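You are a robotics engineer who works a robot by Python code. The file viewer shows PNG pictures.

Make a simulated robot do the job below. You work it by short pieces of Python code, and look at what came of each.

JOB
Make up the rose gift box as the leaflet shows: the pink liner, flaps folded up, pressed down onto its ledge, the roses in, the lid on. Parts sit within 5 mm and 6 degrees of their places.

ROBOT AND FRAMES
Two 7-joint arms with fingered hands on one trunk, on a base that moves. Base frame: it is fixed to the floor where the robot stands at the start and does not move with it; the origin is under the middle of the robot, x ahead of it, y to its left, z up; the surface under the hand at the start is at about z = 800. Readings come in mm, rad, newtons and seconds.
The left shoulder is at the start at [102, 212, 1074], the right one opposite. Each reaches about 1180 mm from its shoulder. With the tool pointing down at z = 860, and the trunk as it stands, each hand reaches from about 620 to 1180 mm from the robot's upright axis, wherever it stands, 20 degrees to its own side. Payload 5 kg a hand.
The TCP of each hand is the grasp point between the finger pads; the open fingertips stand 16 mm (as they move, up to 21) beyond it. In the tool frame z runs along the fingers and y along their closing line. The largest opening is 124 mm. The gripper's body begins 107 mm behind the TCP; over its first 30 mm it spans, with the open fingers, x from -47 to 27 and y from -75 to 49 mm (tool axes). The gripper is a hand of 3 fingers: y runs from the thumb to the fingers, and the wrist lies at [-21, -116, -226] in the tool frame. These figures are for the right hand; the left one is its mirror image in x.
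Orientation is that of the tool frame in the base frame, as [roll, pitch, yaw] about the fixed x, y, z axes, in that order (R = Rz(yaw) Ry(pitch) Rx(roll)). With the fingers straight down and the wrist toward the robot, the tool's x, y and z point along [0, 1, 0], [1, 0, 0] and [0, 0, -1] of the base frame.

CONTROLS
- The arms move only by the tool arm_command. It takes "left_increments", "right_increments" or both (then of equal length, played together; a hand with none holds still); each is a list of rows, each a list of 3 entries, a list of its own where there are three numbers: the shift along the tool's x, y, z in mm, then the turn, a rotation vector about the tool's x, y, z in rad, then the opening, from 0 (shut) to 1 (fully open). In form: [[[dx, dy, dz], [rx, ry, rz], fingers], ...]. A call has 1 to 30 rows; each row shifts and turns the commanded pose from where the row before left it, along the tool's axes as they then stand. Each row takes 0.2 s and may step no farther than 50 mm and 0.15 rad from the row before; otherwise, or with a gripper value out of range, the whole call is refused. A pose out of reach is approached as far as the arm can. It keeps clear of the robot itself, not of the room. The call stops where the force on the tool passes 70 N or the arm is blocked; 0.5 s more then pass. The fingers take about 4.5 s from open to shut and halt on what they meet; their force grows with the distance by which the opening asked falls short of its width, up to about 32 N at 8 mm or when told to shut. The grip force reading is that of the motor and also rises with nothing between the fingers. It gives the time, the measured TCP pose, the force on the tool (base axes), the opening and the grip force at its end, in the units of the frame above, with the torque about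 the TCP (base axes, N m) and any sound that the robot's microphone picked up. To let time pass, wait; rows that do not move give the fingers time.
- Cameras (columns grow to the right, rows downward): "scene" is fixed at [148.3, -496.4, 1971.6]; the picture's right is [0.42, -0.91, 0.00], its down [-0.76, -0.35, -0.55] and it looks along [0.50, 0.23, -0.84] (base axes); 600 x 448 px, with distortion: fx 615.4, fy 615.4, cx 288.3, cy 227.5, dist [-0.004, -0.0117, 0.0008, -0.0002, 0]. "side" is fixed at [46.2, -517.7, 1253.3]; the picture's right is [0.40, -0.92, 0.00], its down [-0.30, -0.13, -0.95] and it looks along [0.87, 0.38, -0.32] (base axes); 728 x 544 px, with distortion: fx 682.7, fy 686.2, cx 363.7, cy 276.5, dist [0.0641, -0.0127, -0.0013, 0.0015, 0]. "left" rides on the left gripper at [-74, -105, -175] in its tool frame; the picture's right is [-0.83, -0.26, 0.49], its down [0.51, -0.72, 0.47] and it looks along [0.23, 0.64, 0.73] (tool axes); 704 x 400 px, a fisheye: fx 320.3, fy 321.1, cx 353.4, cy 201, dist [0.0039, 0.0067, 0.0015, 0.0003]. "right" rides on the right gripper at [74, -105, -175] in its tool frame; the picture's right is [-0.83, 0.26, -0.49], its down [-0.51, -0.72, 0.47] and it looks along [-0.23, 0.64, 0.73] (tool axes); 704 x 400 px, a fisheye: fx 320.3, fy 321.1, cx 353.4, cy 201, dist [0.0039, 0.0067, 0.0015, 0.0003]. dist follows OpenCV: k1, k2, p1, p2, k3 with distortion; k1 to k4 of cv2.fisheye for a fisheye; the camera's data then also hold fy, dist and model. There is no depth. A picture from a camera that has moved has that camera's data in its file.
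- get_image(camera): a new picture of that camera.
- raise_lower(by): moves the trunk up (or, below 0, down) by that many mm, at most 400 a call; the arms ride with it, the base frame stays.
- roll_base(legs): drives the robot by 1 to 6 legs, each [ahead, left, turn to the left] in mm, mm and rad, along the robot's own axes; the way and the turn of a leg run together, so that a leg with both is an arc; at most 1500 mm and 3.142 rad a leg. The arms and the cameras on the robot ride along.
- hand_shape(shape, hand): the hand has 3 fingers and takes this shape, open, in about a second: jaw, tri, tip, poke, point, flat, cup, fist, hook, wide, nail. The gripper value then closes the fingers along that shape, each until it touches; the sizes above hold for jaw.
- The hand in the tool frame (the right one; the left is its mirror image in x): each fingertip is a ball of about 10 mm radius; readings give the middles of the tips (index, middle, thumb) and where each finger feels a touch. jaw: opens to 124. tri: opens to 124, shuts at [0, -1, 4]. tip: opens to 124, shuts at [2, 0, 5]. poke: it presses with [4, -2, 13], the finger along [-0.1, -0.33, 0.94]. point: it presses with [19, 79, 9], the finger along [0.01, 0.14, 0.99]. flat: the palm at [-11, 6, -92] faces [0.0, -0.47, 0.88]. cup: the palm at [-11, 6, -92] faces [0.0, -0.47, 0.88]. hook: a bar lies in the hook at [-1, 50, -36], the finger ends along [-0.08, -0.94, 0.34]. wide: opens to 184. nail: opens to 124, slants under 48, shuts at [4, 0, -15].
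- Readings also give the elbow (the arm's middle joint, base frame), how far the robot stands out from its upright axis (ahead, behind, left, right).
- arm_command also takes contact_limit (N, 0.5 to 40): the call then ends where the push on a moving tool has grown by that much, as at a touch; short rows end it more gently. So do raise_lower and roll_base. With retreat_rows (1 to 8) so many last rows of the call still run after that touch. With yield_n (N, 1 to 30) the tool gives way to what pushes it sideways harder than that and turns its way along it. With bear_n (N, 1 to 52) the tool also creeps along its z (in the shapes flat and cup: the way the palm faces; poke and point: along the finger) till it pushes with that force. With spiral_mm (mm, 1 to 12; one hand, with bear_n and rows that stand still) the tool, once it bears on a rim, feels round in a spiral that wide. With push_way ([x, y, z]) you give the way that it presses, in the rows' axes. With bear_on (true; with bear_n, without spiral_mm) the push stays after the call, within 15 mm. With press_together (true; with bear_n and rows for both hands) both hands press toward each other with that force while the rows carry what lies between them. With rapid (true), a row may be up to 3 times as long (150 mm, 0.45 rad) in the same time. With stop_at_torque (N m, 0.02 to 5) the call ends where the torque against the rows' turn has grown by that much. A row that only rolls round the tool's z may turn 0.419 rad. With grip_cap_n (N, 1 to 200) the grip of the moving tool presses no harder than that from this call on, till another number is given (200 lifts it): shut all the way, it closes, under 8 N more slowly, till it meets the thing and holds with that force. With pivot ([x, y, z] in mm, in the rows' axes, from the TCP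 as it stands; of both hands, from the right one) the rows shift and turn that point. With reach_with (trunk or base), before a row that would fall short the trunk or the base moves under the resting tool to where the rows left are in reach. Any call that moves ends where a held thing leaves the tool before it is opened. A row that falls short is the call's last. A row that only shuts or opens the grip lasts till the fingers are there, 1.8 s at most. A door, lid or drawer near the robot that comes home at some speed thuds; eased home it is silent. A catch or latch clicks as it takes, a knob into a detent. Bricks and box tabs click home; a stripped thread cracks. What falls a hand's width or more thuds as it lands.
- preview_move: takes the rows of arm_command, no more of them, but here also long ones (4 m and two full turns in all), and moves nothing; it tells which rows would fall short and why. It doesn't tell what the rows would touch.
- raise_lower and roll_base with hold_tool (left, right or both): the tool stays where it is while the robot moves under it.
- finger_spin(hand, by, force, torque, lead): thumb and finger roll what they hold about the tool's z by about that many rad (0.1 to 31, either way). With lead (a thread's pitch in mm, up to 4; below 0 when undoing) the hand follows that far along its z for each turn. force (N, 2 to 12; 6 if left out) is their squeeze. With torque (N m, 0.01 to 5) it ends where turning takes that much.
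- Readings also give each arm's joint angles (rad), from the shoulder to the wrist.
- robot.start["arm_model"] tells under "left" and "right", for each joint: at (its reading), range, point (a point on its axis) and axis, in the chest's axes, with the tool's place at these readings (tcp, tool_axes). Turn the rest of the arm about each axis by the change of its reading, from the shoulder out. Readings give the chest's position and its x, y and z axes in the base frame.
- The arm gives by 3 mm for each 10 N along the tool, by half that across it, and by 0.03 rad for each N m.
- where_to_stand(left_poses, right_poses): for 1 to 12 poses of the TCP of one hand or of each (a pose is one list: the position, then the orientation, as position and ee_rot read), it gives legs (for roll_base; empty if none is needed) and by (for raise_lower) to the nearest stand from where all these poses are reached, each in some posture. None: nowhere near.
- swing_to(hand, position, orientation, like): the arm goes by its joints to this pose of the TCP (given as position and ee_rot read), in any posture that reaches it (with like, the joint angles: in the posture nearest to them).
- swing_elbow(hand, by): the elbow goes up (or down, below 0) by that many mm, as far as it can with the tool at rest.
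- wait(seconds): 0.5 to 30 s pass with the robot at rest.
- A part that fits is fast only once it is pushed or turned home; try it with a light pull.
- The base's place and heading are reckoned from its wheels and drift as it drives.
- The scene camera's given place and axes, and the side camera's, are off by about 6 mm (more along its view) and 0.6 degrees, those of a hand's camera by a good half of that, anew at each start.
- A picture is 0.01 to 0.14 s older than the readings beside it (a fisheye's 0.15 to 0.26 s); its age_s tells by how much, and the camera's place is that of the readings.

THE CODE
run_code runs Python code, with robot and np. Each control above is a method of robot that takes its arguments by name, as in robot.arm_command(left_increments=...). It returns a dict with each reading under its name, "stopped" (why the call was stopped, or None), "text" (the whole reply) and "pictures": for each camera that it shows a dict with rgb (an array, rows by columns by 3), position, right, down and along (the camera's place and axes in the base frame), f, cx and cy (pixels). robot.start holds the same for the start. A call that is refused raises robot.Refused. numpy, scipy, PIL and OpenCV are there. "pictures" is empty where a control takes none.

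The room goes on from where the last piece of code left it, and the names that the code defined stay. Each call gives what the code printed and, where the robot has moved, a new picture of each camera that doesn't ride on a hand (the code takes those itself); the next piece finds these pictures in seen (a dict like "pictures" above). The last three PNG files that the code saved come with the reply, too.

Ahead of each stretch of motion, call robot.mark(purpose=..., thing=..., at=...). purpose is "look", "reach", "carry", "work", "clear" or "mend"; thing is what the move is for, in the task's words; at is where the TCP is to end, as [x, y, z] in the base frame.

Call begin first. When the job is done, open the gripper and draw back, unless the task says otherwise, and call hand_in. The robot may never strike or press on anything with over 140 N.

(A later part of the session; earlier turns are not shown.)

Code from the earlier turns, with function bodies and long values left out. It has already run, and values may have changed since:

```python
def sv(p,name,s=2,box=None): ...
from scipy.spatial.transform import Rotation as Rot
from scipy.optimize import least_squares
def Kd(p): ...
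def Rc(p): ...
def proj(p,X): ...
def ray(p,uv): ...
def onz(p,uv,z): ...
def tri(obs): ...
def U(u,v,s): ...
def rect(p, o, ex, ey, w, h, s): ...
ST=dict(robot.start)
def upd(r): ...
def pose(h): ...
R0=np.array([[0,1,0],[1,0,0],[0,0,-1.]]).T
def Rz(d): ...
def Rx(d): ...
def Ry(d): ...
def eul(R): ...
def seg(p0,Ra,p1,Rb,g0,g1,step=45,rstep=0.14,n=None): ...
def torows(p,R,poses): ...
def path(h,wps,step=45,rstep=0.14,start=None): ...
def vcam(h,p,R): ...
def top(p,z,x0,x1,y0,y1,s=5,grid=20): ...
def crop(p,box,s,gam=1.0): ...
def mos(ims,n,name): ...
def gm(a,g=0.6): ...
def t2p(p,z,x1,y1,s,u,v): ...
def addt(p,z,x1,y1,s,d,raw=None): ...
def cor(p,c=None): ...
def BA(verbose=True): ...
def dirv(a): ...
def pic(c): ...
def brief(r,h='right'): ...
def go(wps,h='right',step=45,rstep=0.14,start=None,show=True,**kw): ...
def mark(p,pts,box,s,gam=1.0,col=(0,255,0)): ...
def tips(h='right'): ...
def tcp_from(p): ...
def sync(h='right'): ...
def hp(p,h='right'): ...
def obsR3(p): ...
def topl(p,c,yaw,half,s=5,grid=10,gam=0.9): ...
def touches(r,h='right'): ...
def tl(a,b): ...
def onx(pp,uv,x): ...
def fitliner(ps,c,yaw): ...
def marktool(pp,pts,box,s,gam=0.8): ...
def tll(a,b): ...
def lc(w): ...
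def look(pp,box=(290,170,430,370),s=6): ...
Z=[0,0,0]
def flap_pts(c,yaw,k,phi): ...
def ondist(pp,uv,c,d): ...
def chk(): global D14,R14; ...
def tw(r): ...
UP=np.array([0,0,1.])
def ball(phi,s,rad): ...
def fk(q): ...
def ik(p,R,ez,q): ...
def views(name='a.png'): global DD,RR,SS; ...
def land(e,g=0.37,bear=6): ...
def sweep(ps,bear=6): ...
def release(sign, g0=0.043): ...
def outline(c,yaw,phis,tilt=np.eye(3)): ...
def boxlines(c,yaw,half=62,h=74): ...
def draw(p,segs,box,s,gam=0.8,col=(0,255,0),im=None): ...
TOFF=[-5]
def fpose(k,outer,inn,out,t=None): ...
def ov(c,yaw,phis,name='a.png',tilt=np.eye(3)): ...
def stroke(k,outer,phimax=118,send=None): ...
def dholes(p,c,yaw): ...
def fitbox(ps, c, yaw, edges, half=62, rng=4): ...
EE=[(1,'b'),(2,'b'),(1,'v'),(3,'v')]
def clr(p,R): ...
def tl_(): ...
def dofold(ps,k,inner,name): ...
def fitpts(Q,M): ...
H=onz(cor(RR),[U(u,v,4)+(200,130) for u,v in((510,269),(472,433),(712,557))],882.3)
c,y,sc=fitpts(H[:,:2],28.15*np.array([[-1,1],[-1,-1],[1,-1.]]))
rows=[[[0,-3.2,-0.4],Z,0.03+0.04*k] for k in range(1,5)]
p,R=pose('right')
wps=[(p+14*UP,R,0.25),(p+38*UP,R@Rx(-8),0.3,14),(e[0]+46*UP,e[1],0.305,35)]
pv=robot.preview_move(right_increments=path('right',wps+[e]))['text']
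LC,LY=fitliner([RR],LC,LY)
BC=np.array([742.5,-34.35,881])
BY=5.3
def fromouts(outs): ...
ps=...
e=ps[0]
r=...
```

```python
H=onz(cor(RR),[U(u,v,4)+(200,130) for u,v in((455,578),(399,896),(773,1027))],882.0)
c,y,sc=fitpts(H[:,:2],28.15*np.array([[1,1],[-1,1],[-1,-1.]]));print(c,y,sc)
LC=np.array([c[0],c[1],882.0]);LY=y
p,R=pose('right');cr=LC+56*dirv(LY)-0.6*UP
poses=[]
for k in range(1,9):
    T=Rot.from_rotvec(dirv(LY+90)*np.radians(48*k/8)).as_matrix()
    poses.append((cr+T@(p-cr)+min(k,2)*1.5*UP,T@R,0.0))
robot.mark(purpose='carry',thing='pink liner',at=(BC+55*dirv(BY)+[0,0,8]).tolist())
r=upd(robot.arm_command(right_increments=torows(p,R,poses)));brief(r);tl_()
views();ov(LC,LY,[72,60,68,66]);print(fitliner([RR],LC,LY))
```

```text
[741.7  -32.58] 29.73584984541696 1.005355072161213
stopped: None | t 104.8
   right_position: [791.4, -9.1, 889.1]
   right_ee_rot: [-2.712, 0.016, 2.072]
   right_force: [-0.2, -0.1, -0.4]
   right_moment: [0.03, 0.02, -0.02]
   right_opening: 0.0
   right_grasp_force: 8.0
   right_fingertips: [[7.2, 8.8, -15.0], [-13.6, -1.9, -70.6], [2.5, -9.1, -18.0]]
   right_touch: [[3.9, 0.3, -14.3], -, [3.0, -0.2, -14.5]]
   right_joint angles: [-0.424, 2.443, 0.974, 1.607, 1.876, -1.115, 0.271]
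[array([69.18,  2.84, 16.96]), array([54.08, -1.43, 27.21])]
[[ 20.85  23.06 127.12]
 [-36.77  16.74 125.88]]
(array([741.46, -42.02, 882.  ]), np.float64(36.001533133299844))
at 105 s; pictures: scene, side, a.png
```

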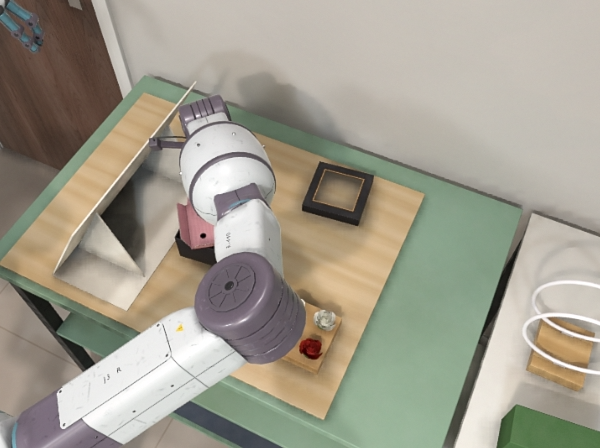

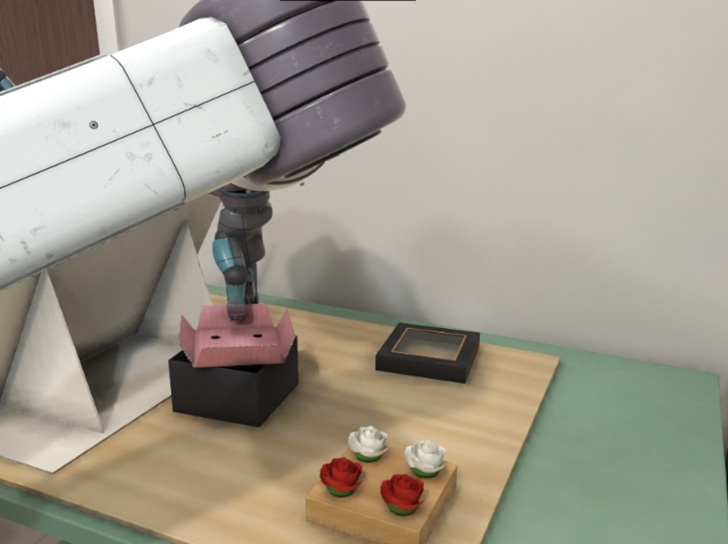

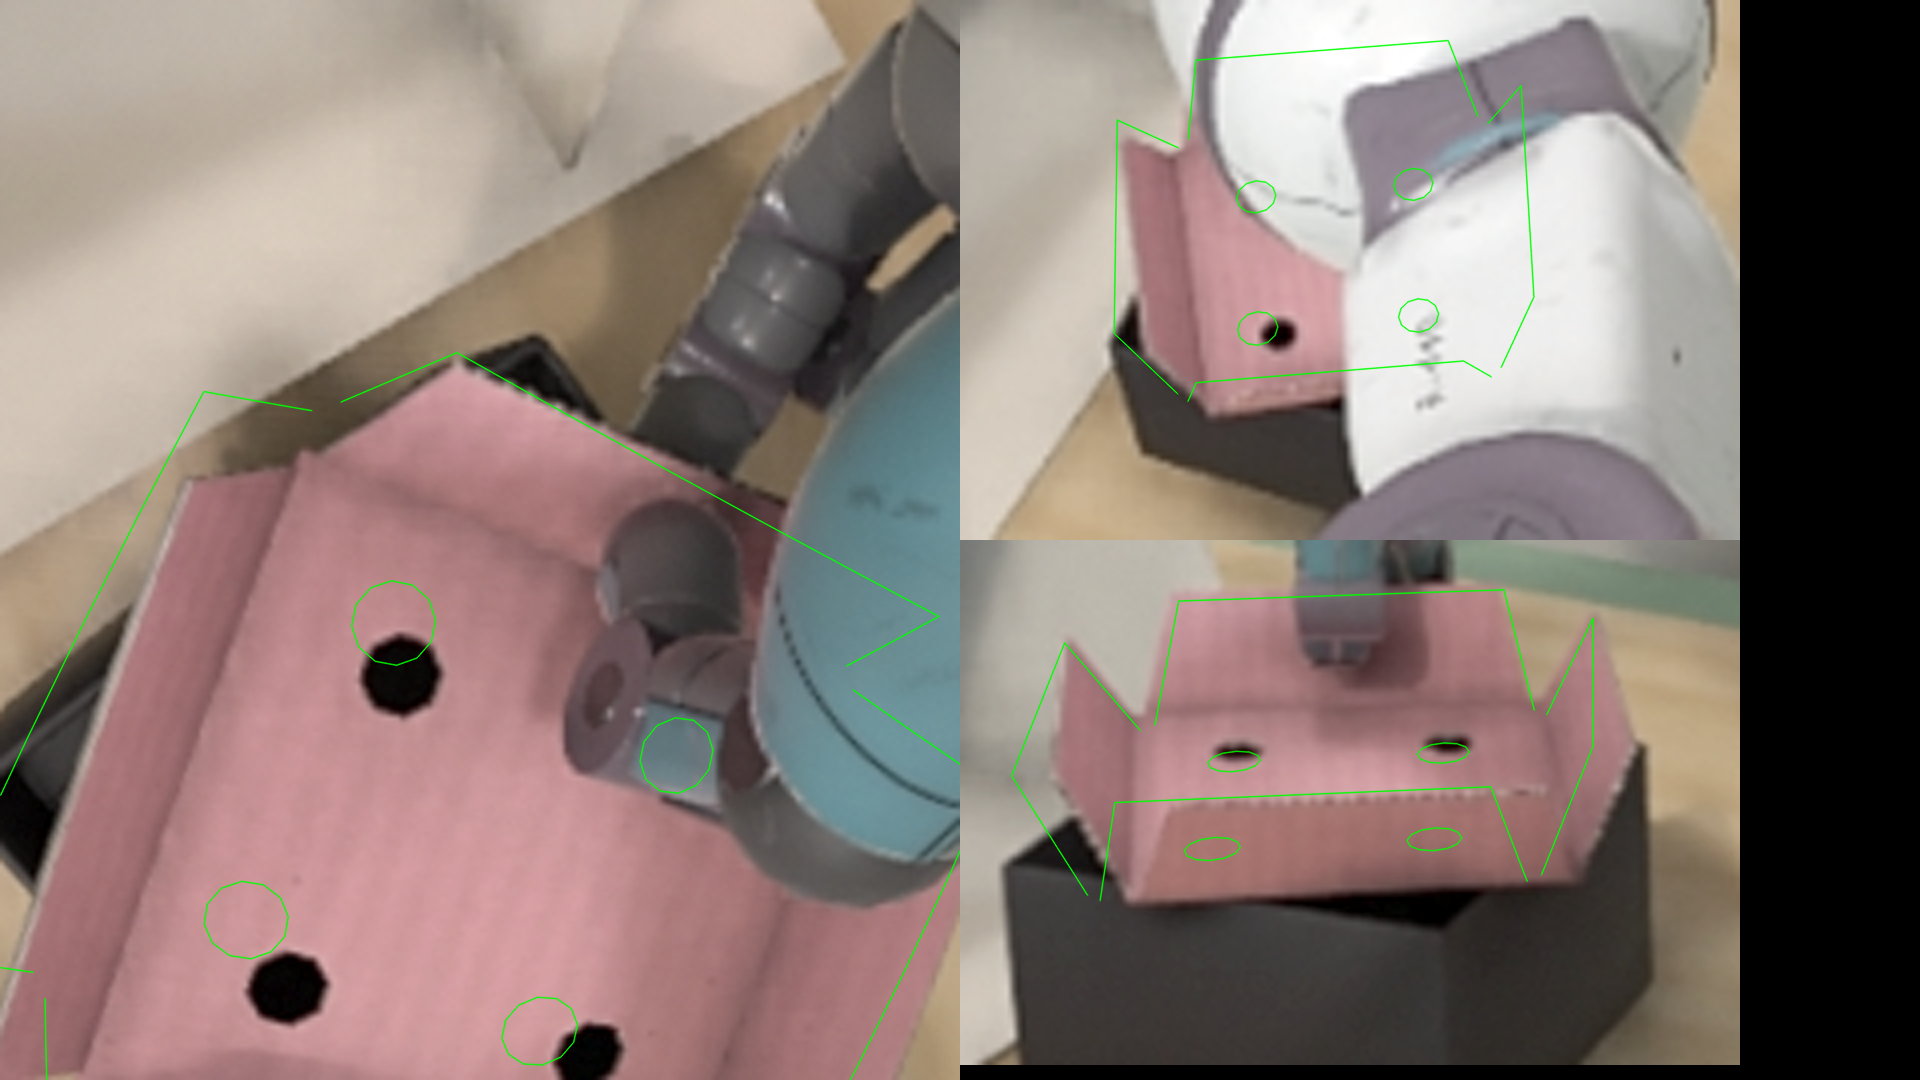

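```python
MP=dict(hFL=[28.15,28.15,0],hNL=[-28.15,28.15,0],hNR=[-28.15,-28.15,0],hFR=[28.15,-28.15,0],cFL=[56.5,56.5,0],cNL=[-56.5,56.5,0],cNR=[-56.5,-56.5,0],cFR=[56.5,-56.5,0])
def uR(u,v): return U(u,v,4)+(200,130)
def uS(u,v): return U(u-960,v,6)+(150,180)
def uD(u,v): return U(u-960,v-540,5)+(160,295)
def fit6(obs,c,yaw):
    def f(x):
        T=Rz(x[3])@Ry(x[4])@Rx(x[5])
        return np.concatenate([(proj(cor(p),x[:3]+T@MP[k]+(x[6:9] if p['name']=='right' else 0))[0]-uv)/0.4 for p,k,uv in obs]+[x[6:9]/1.5])
    s=least_squares(f,np.r_[c,yaw,0,0,0,0,0]);return s.x,np.abs(s.fun).max()
x,e_=fit6([(RR,'hFL',uR(401,676)),(RR,'hNL',uR(287,988)),(RR,'hNR',uR(588,1056)),(RR,'cFL',uR(302,452)),
 (DD,'hFL',uD(1238,750)),(DD,'hFR',uD(1447,743)),(DD,'cNL',uD(1127,901)),(DD,'cNR',uD(1586,879)),(SS,'hNL',uS(1278,334)),(SS,'cNL',uS(1208,415))],LC,36);print(x,e_)
print(fitbox([SS,DD],BC,BY,EE))
print(onz(cor(RR),uR(537,333),880.7),BC+87.7*dirv(BY+45))
```

```text
[741.62 -38.43 885.2   36.01  -1.82   2.65  -0.11  -2.21   0.68] 2.524242303883568
(array([742.7 , -33.96, 881.  ]), np.float64(5.384054233237257), 89, np.float64(0.09164547583026712))
[[799.33  32.88 880.7 ]] [798.52  33.13 881.  ]
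at 105 s; pictures: none, as the robot has not moved
```

```python
BC=np.array([742.7,-34.0,881.0]);BY=5.4
p,R=pose('right');T0=Rz(x[3])@Ry(x[4])@Rx(x[5])
def held(c,T): 
    A=T@T0.T;return np.array(c)+A@(p-x[:3]),A@R,0.0
wps=[held(x[:3]+5*UP,Rz(x[3]-2)@Ry(-0.5)),held(BC+5.5*UP,Rz(BY)@Ry(-0.5))]
pv=robot.preview_move(right_increments=path('right',wps))['text'];print(pv)
if pv.startswith('every'): r=go(wps,rstep=0.09)
views();ov(BC+5.5*UP,BY,[66,60,68,66]);print(fitliner([RR],BC+5.5*UP,BY))
```

```text
every row is in reach
right fingertips at the last pose, as now bent (base frame): [[816.0, -28.0, 900.0], [829.0, -43.0, 956.0], [801.0, -29.0, 911.0]]
stopped: None | t 106.9
   right_position: [801.3, -34.5, 891.5]
   right_ee_rot: [-2.701, 0.072, 1.538]
   right_force: [0.4, -0.2, -0.2]
   right_moment: [0.01, 0.0, 0.0]
   right_opening: 0.0
   right_grasp_force: 8.1
   right_fingertips: [[7.2, 8.8, -15.0], [-13.6, -1.9, -70.6], [2.5, -9.1, -18.0]]
   right_touch: [[5.1, 2.3, -15.7], -, [3.7, -0.4, -15.1]]
   right_joint angles: [-0.407, 2.445, 0.944, 1.595, 1.766, -1.213, 0.81]
[[ 28.13  26.11 121.  ]
 [-25.96  27.31 111.44]
 [-26.   -27.69 109.25]]
(array([744.15, -34.74, 886.5 ]), np.float64(4.983757411133849))
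at 107 s; pictures: scene, side, a.png
```

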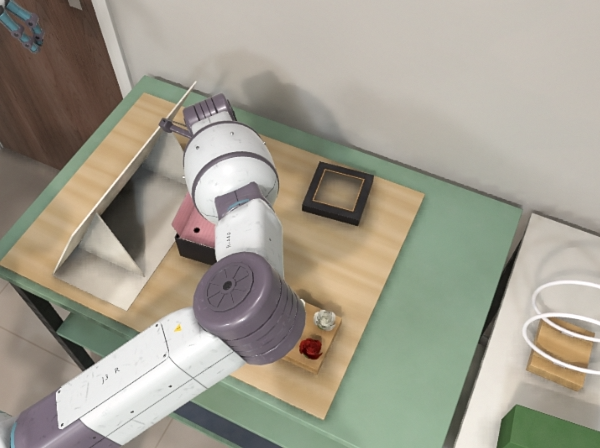

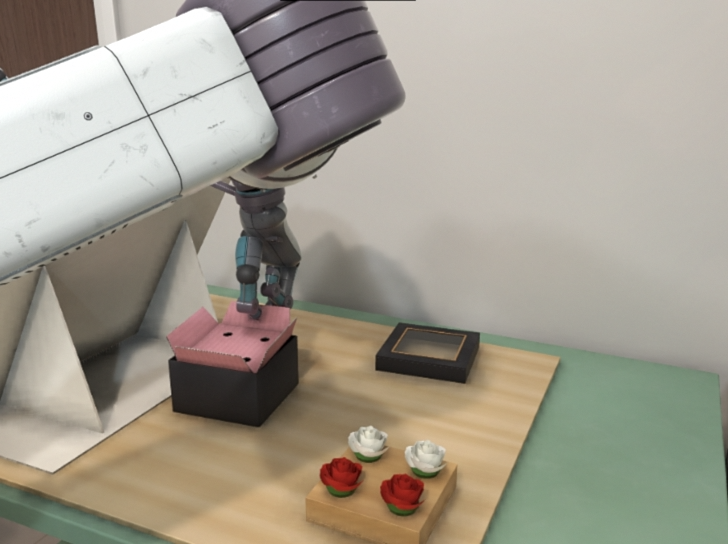

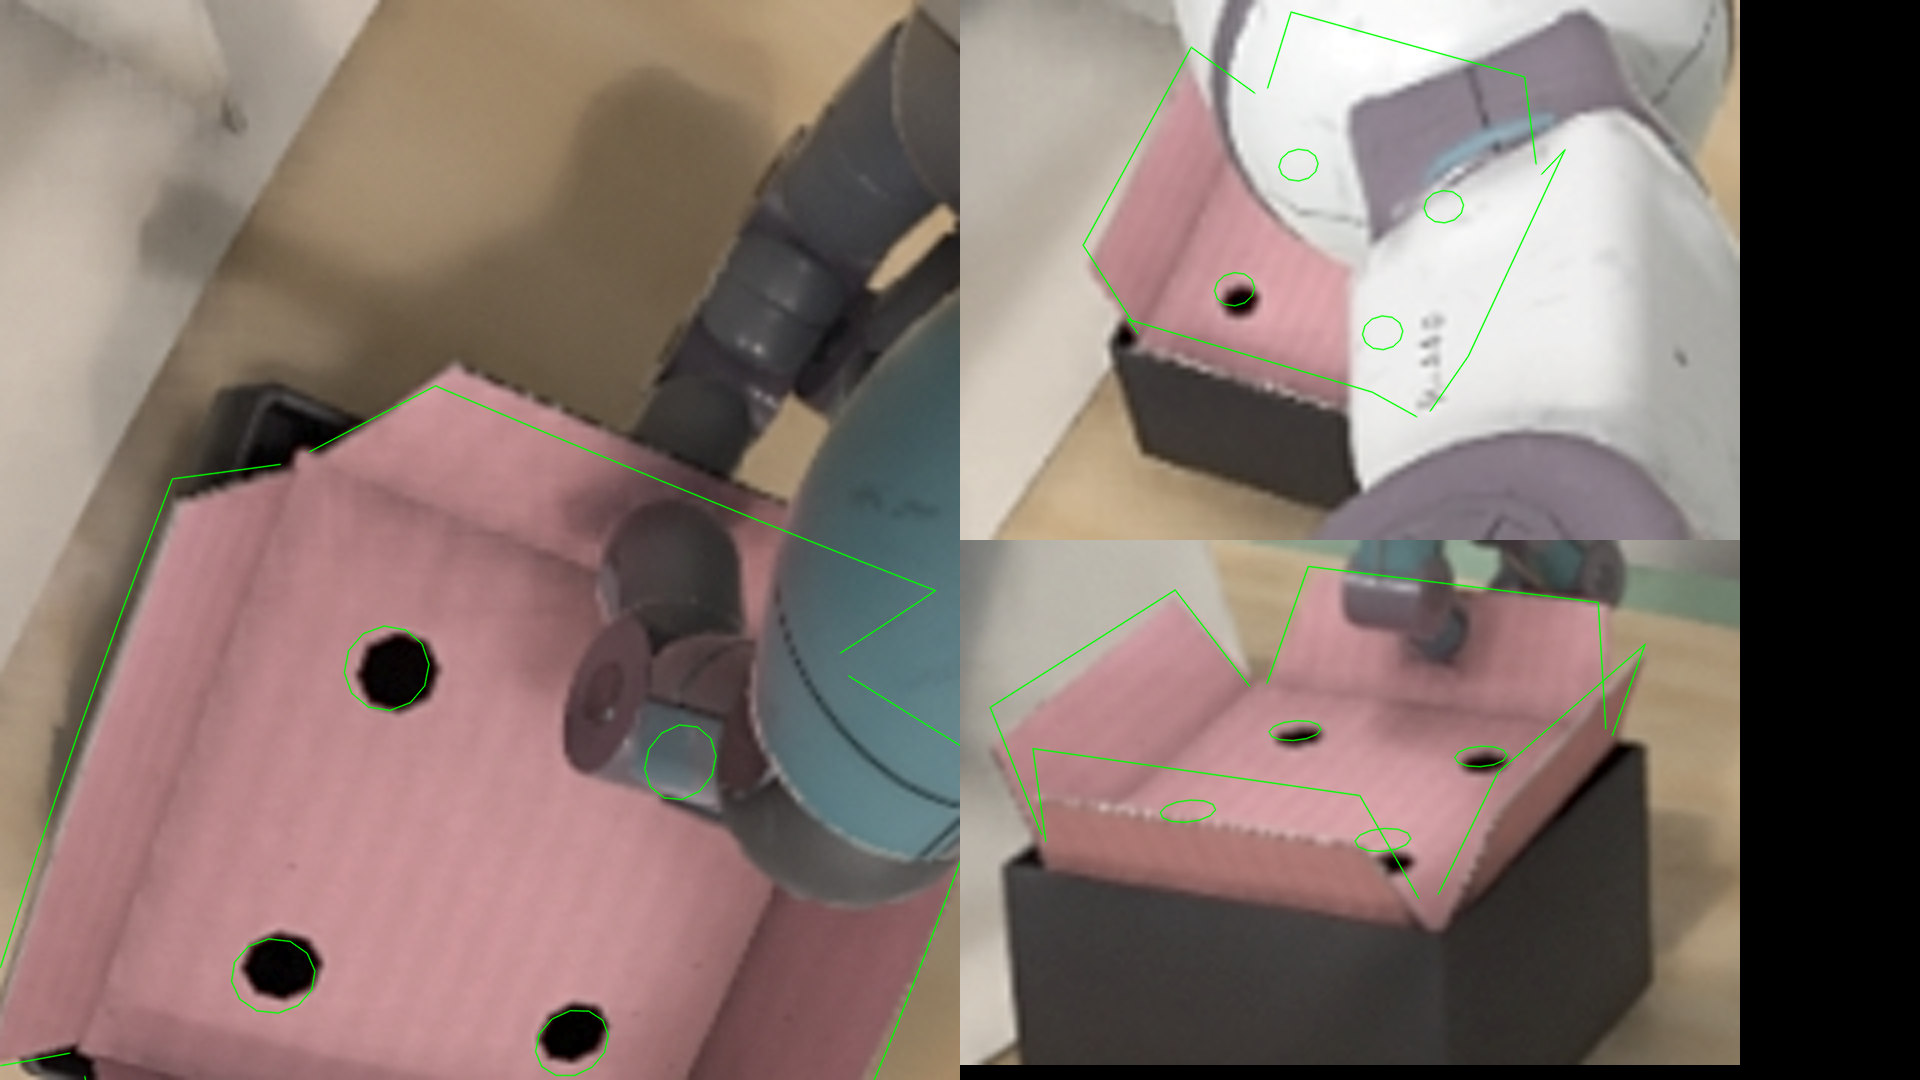

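```python
p,R=pose('right')
q=p+[0.3,1.0,-9.5]
r=go([(q,R,0.0,3.3)])
p,R=pose('right')
robot.mark(purpose='clear',thing='pink liner',at=(p+R@[0,0,-32]).tolist())
r=go([(p+1.5*UP,R,0.05),(p+3*UP,R,0.1),(p+4*UP+R@[0,0,-2],R,0.15),(p+4*UP+R@[0,0,-6],R,0.2),(p+6*UP+R@[0,0,-32],R,0.3,13)])
views();ov(BC-6*UP,BY,[66,60,68,66]);print(fitliner([RR],BC-6*UP,BY))
```

```text
stopped: None | t 107.9
   right_position: [800.2, -34.1, 881.7]
   right_ee_rot: [-2.701, 0.072, 1.538]
   right_force: [-0.6, 1.2, 0.2]
   right_moment: [0.02, -0.02, -0.01]
   right_opening: 0.0
   right_grasp_force: 7.9
   right_fingertips: [[7.2, 8.8, -15.0], [-13.6, -1.9, -70.6], [2.8, -8.4, -17.6]]
   right_touch: [[4.8, 0.5, -14.1], -, [4.6, -0.3, -14.6]]
   right_joint angles: [-0.417, 2.447, 0.937, 1.599, 1.759, -1.201, 0.817]
stopped: None | t 109.6
   right_position: [814.1, -32.3, 915.7]
   right_ee_rot: [-2.701, 0.072, 1.538]
   right_force: [-0.2, 0.0, 0.7]
   right_moment: [-0.03, 0.01, 0.01]
   right_opening: 36.2
   right_grasp_force: 0.0
   right_fingertips: [[4.2, 28.2, -14.1], [-13.3, -3.5, -56.4], [2.5, -29.8, -15.9]]
   right_joint angles: [-0.394, 2.471, 0.956, 1.539, 1.803, -1.241, 0.771]
[[ 30.11  24.93 125.31]
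 [-26.84  25.32 122.81]
 [-26.96 -31.89 120.  ]]
(array([744.46, -37.14, 875.  ]), np.float64(5.210955666574365))
at 110 s; pictures: scene, side, a.png
```

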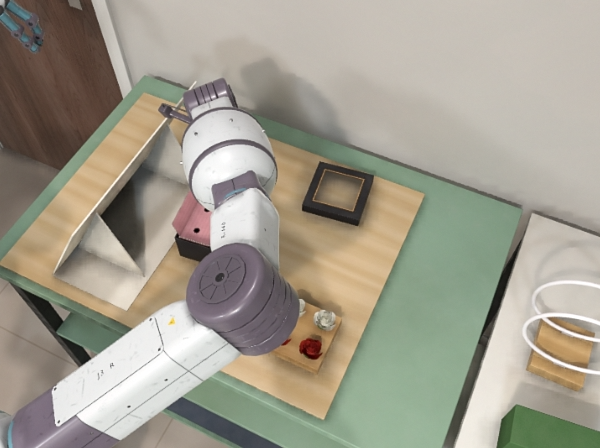

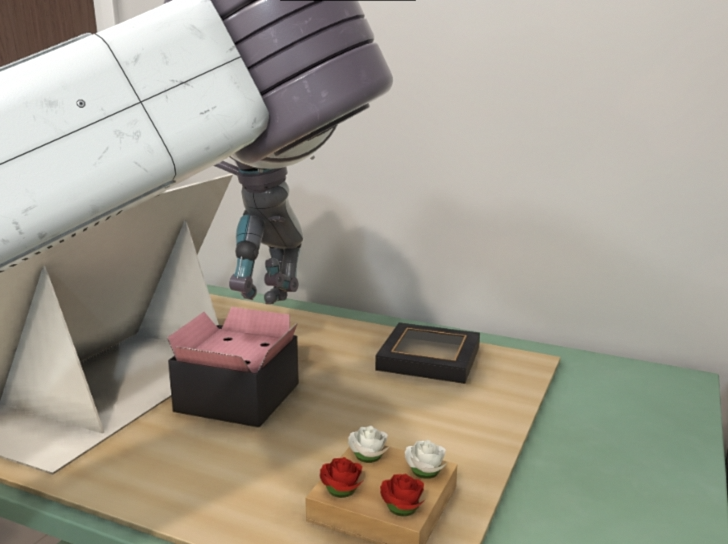

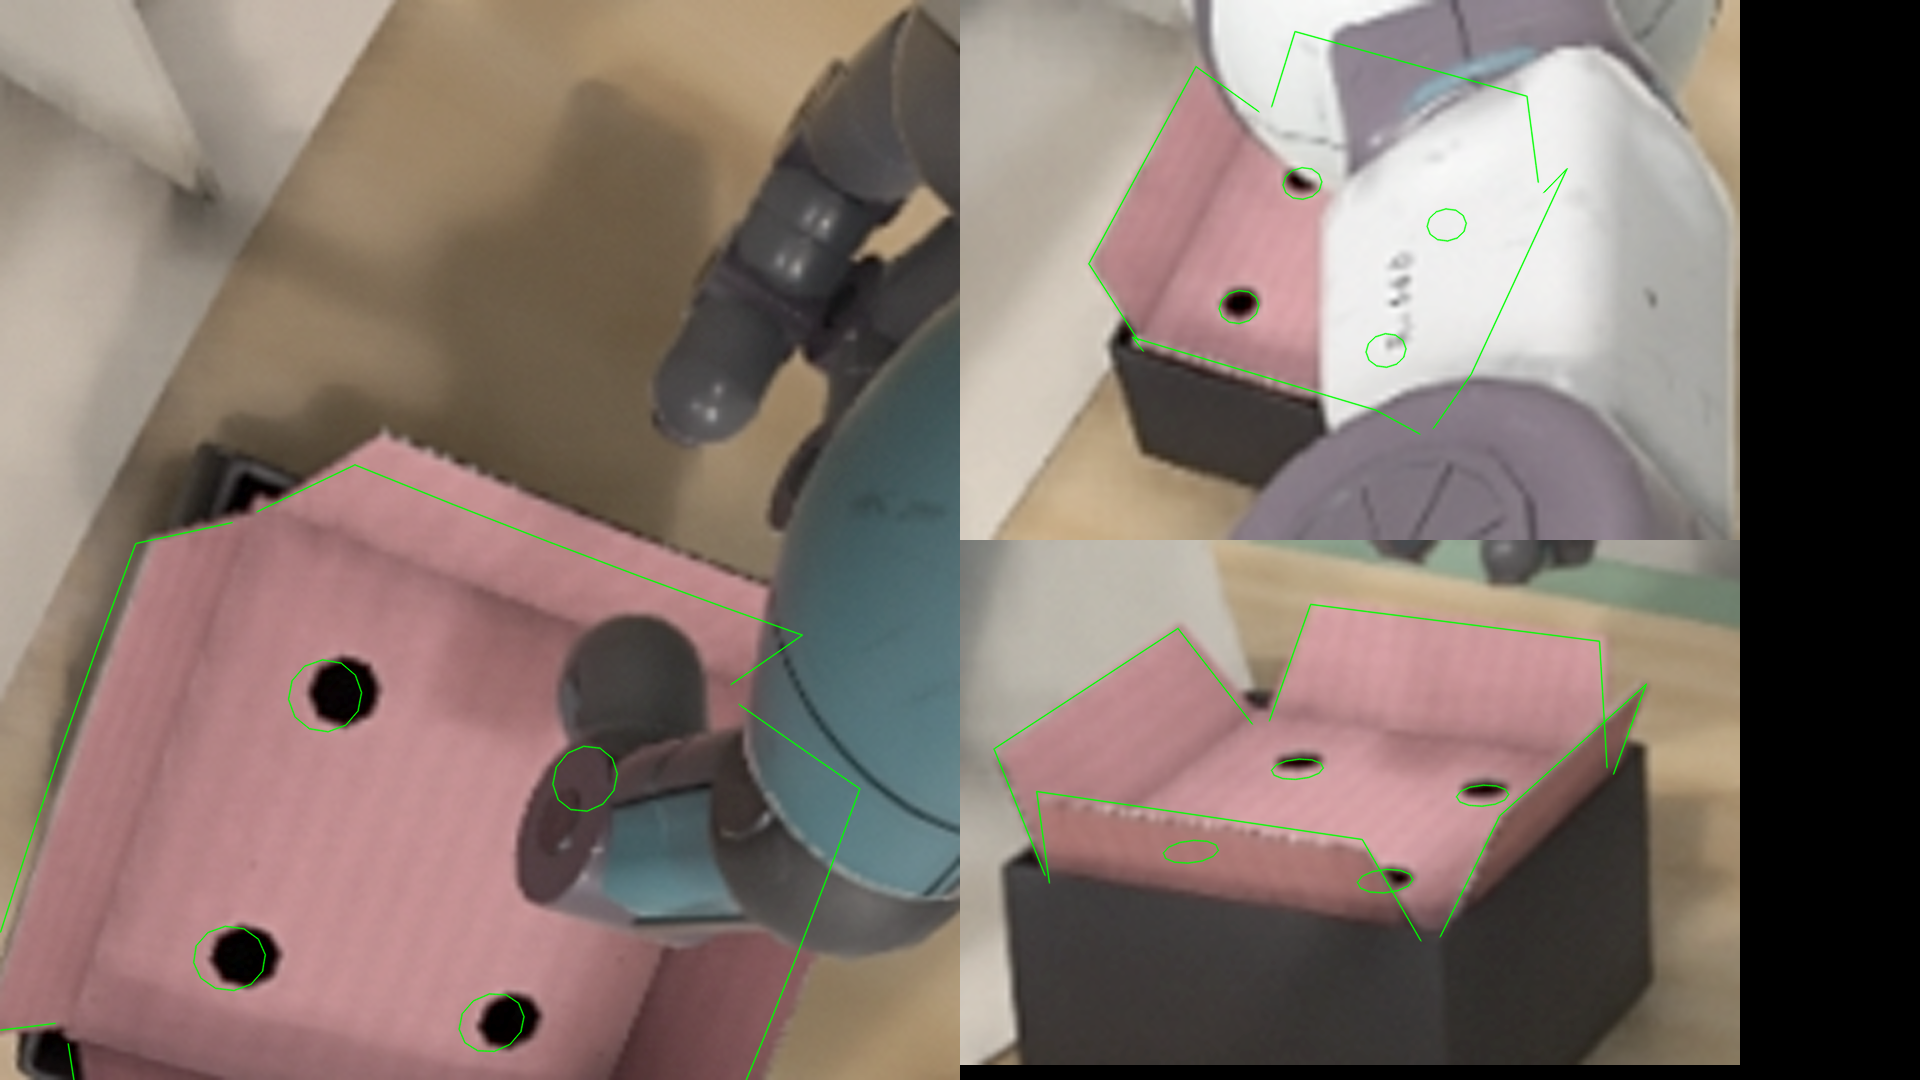

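```python
YD=BY+45;Rd=Rz(YD)@R0
robot.mark(purpose='reach',thing='pink liner',at=(BC+12*UP).tolist())
r=go([(BC+52*UP,Rd,0.3)],rstep=0.13)
r=upd(robot.hand_shape(shape='tri',hand='right'));brief(r)
views();print(fitliner([RR],BC-4.5*UP,BY));ov(BC-4.5*UP,BY,[62,60,66,66])
```

```text
stopped: None | t 111.7
   right_position: [743.0, -31.6, 933.6]
   right_ee_rot: [3.135, 0.003, 2.443]
   right_force: [0.3, 0.3, 0.0]
   right_moment: [0.0, -0.04, 0.02]
   right_opening: 36.4
   right_grasp_force: 0.1
   right_fingertips: [[4.2, 28.2, -14.1], [-13.3, -3.5, -56.4], [2.5, -29.8, -15.9]]
   right_joint angles: [-0.449, 2.075, 1.148, 1.885, 1.873, -0.857, -0.145]
stopped: None | t 112.6
   right_position: [743.4, -31.2, 933.4]
   right_ee_rot: [3.137, -0.002, 2.441]
   right_force: [-0.4, 0.0, 0.8]
   right_moment: [0.0, 0.03, 0.0]
   right_opening: 111.7
   right_grasp_force: 0.0
   right_fingertips: [[12.1, 69.4, 4.3], [-12.7, 64.9, 6.1], [1.1, -69.3, 2.4]]
   right_joint angles: [-0.45, 2.077, 1.148, 1.883, 1.874, -0.86, -0.145]
[[ 31.83  27.48 117.75]
 [-25.9  -28.1  110.5 ]
 [-25.44  27.51 118.19]]
(array([745.51, -34.26, 876.5 ]), np.float64(4.731896930908303))
at 113 s; pictures: scene, side, a.png
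```

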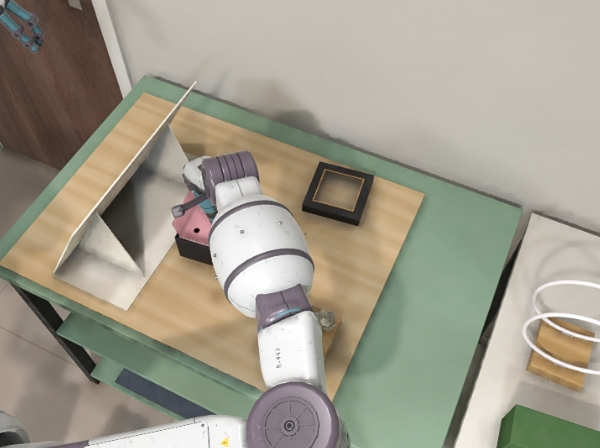

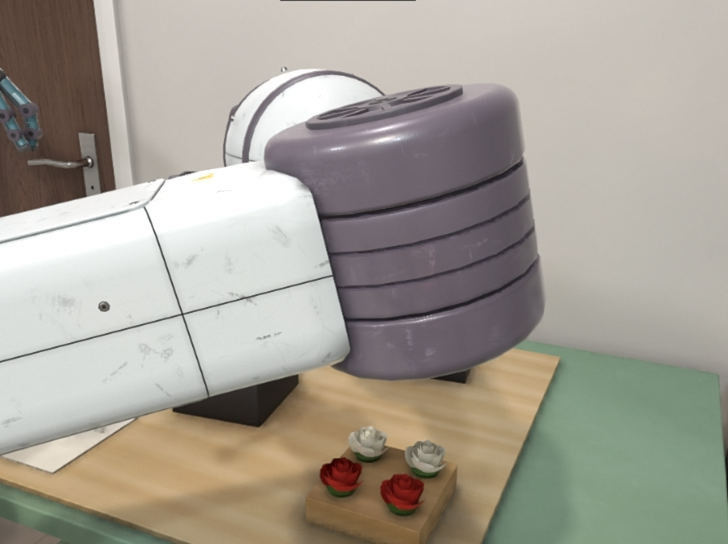

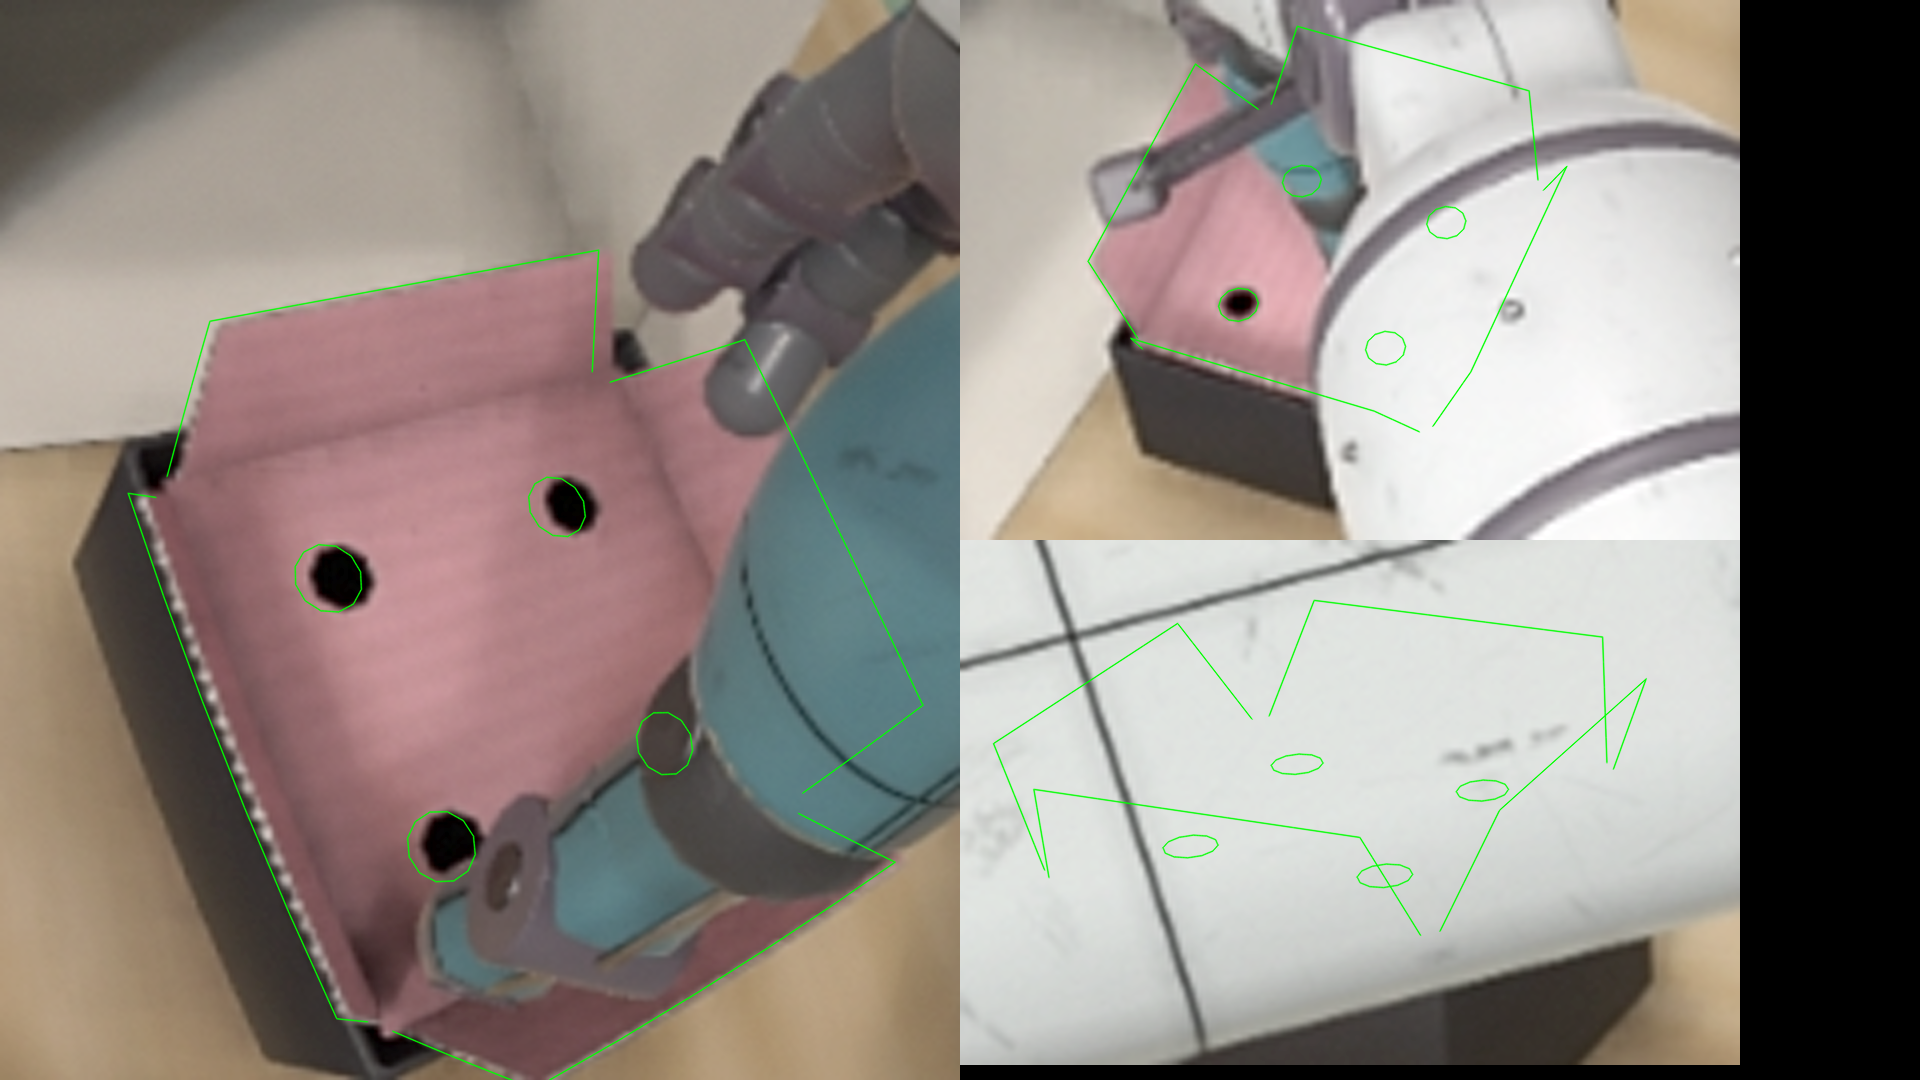

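```python
pc=np.array([744.5,-34.0,0])
r=go([(pc+896*UP,Rd,0.22,2.4)])
print([t for t in tips()])
if ST['right_opening']<40 and not r['stopped']:
    robot.mark(purpose='work',thing='pink liner',at=(pc+856*UP).tolist())
    r=go([(pc+864*UP,Rd,0.22,3),(pc+850*UP,Rd,0.22,1.5)],contact_limit=14)
    print([t for t in tips()])
views();print(fitliner([RR],BC-39.5*UP,BY));ov(BC-39.5*UP,BY,[85]*4)
```

```text
stopped: None | t 116.5
   right_position: [744.8, -36.8, 897.4]
   right_ee_rot: [-3.137, -0.006, 2.458]
   right_force: [-0.4, 0.1, -0.2]
   right_moment: [-0.02, 0.01, 0.0]
   right_opening: 28.0
   right_grasp_force: 0.1
   right_fingertips: [[12.0, 22.6, 4.7], [-11.8, 24.0, 5.0], [0.1, -25.1, 4.1]]
   right_joint angles: [-0.49, 2.079, 1.122, 1.874, 1.869, -0.819, -0.187]
[array([749.73, -11.7 , 892.67]), array([769.07, -25.64, 892.22]), array([728.84, -56.2 , 893.42])]
stopped: stopped in row 22 (right hand): the force on the tool changed by as much as was asked; the commanded pose now lies on the row's line, as far along as the tool got | t 121.3
   right_position: [744.9, -32.8, 861.1]
   right_ee_rot: [-3.138, 0.005, 2.45]
   right_force: [1.3, 0.7, 4.3]
   right_moment: [-0.06, 0.08, 0.0]
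   right_opening: 25.4
   right_grasp_force: 0.0
   right_fingertips: [[12.0, 22.6, 4.7], [-11.8, 24.0, 5.0], [0.1, -25.1, 4.1]]
   right_touch: [-, -, [5.5, -29.8, 16.8]]
   right_joint angles: [-0.532, 2.084, 1.098, 1.888, 1.801, -0.757, -0.152]
   stopped in row 22 (right hand): the force on the tool changed by as much as was asked; the commanded pose now lies on the row's line, as far along as the tool got
[array([750.08,  -7.77, 856.26]), array([769.3 , -21.87, 856.07]), array([728.82, -52.09, 857.09])]
[[-27.41  27.72 137.94]]
(array([743.48, -34.36, 841.5 ]), np.float64(5.4))
at 121 s; pictures: scene, side, a.png
```

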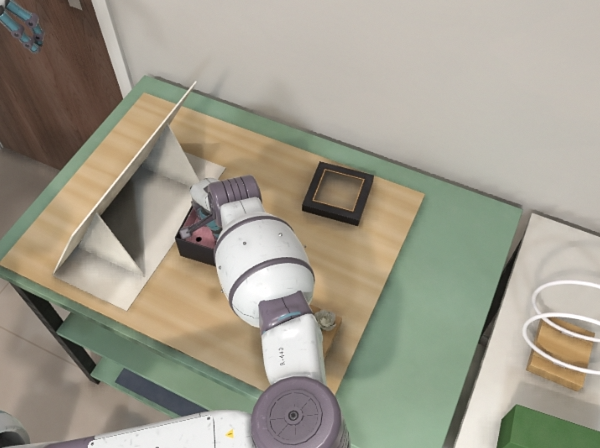

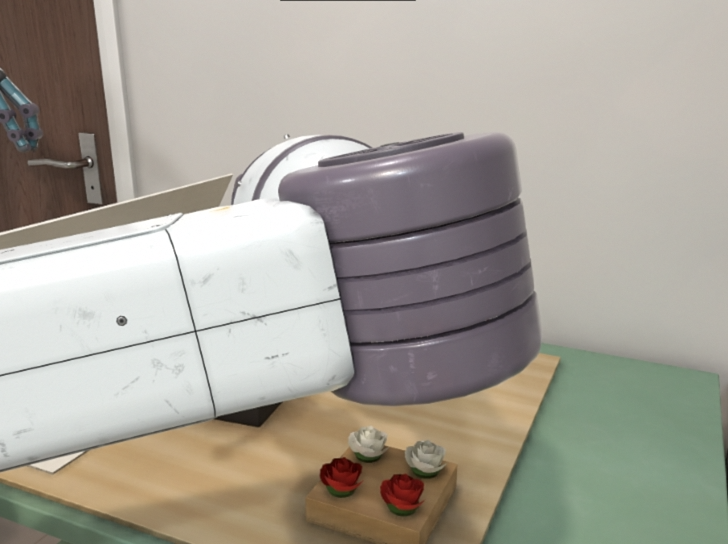

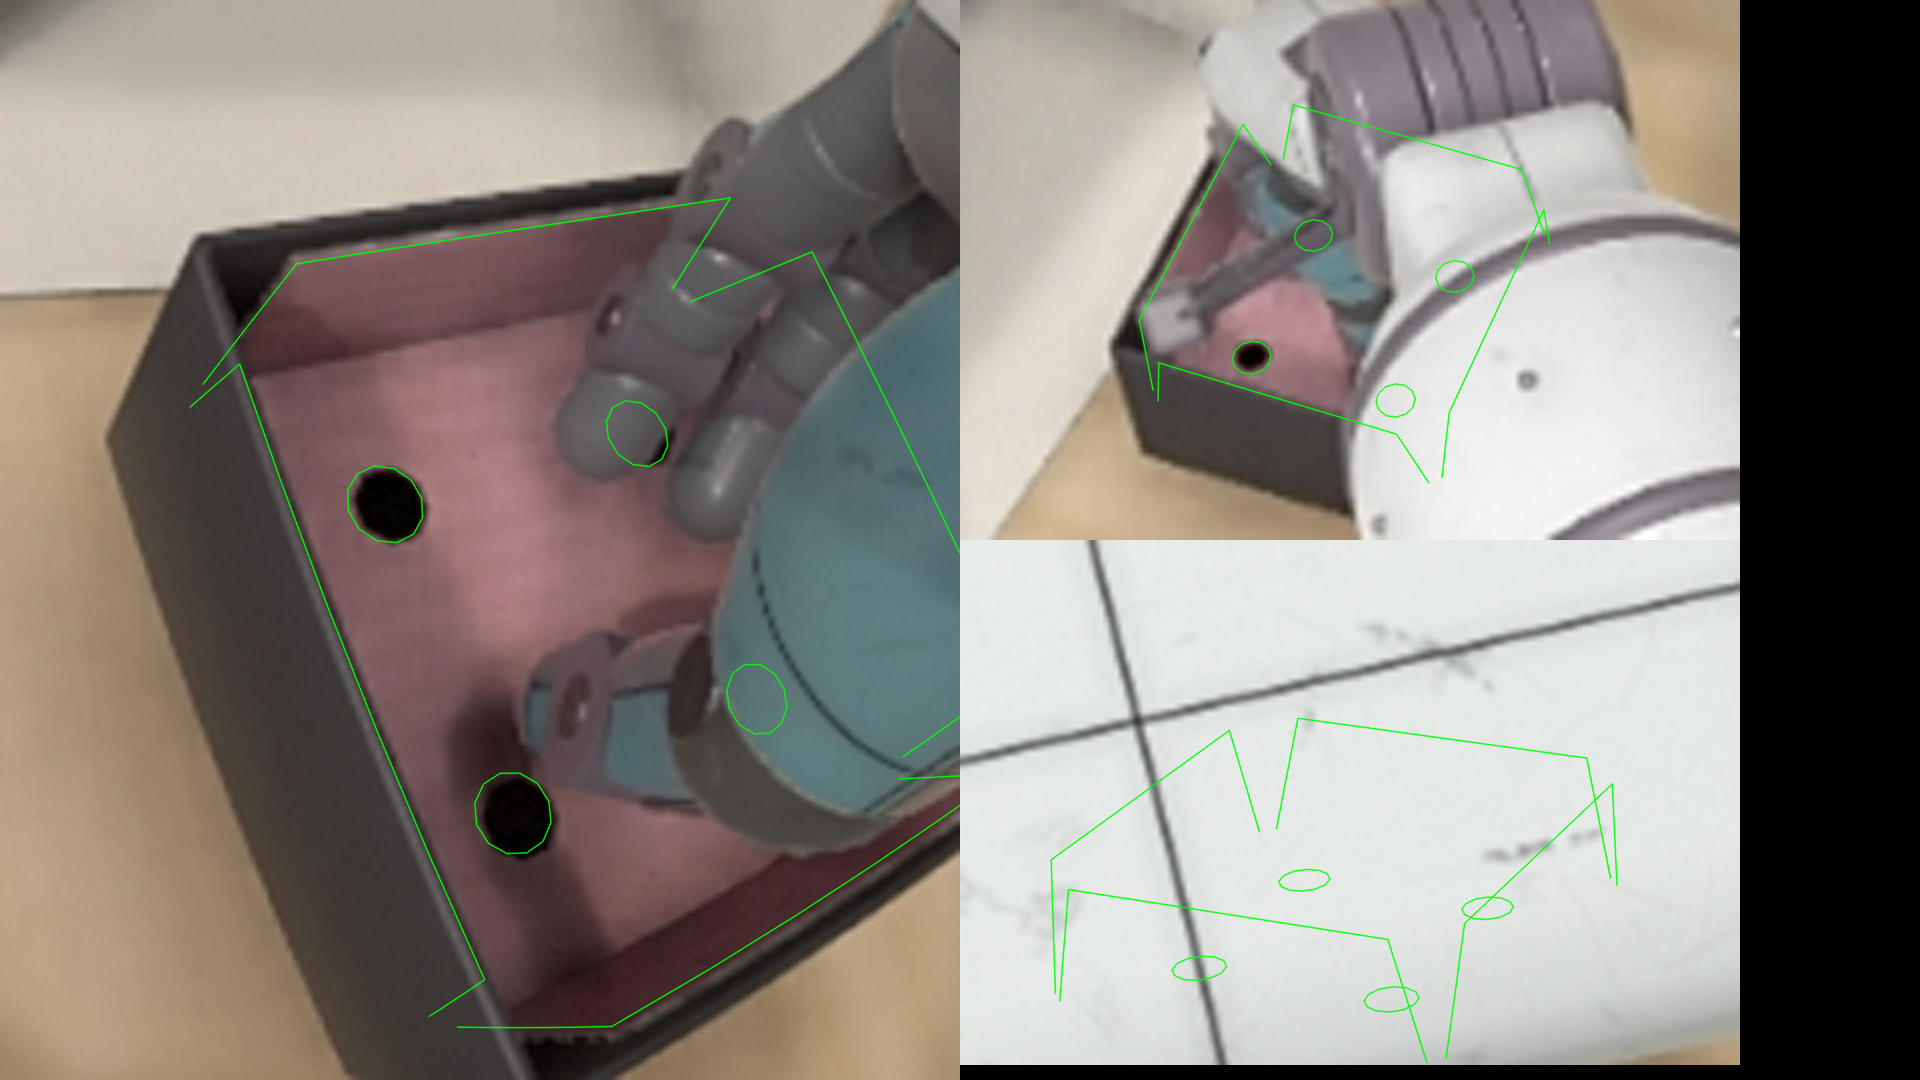

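```python
r=upd(robot.arm_command(right_increments=[[[0,0,1],[0.02,0,0],0.22]]*2+[[Z,Z,0.22]]*3,bear_n=14));brief(r);print(tw(r))
views();print(fitliner([RR],BC-39.5*UP,BY));ov(BC-39.5*UP,BY,[84]*4)
```

```text
stopped: None | t 122.8
   right_position: [746.5, -31.4, 858.5]
   right_ee_rot: [-3.12, 0.004, 2.449]
   right_force: [0.9, 0.1, 15.9]
   right_mean force: [1.78, 0.86, 13.66]
   right_moment: [0.4, -0.07, -0.02]
   right_opening: 26.1
   right_grasp_force: 0.0
   right_fingertips: [[12.5, 20.8, 4.6], [-11.8, 22.8, 4.4], [1.3, -23.3, 4.4]]
   right_touch: [[14.4, 21.9, 16.3], [-18.2, 20.5, 15.4], -]
   right_joint angles: [-0.531, 2.098, 1.093, 1.878, 1.806, -0.771, -0.148]
[array([749.23,  -5.67, 841.67]), array([773.43, -27.54, 842.73]), None]
[[-26.74  27.16 129.25]]
(array([744.2 , -34.85, 841.5 ]), np.float64(5.4))
at 123 s; pictures: scene, side, a.png
```

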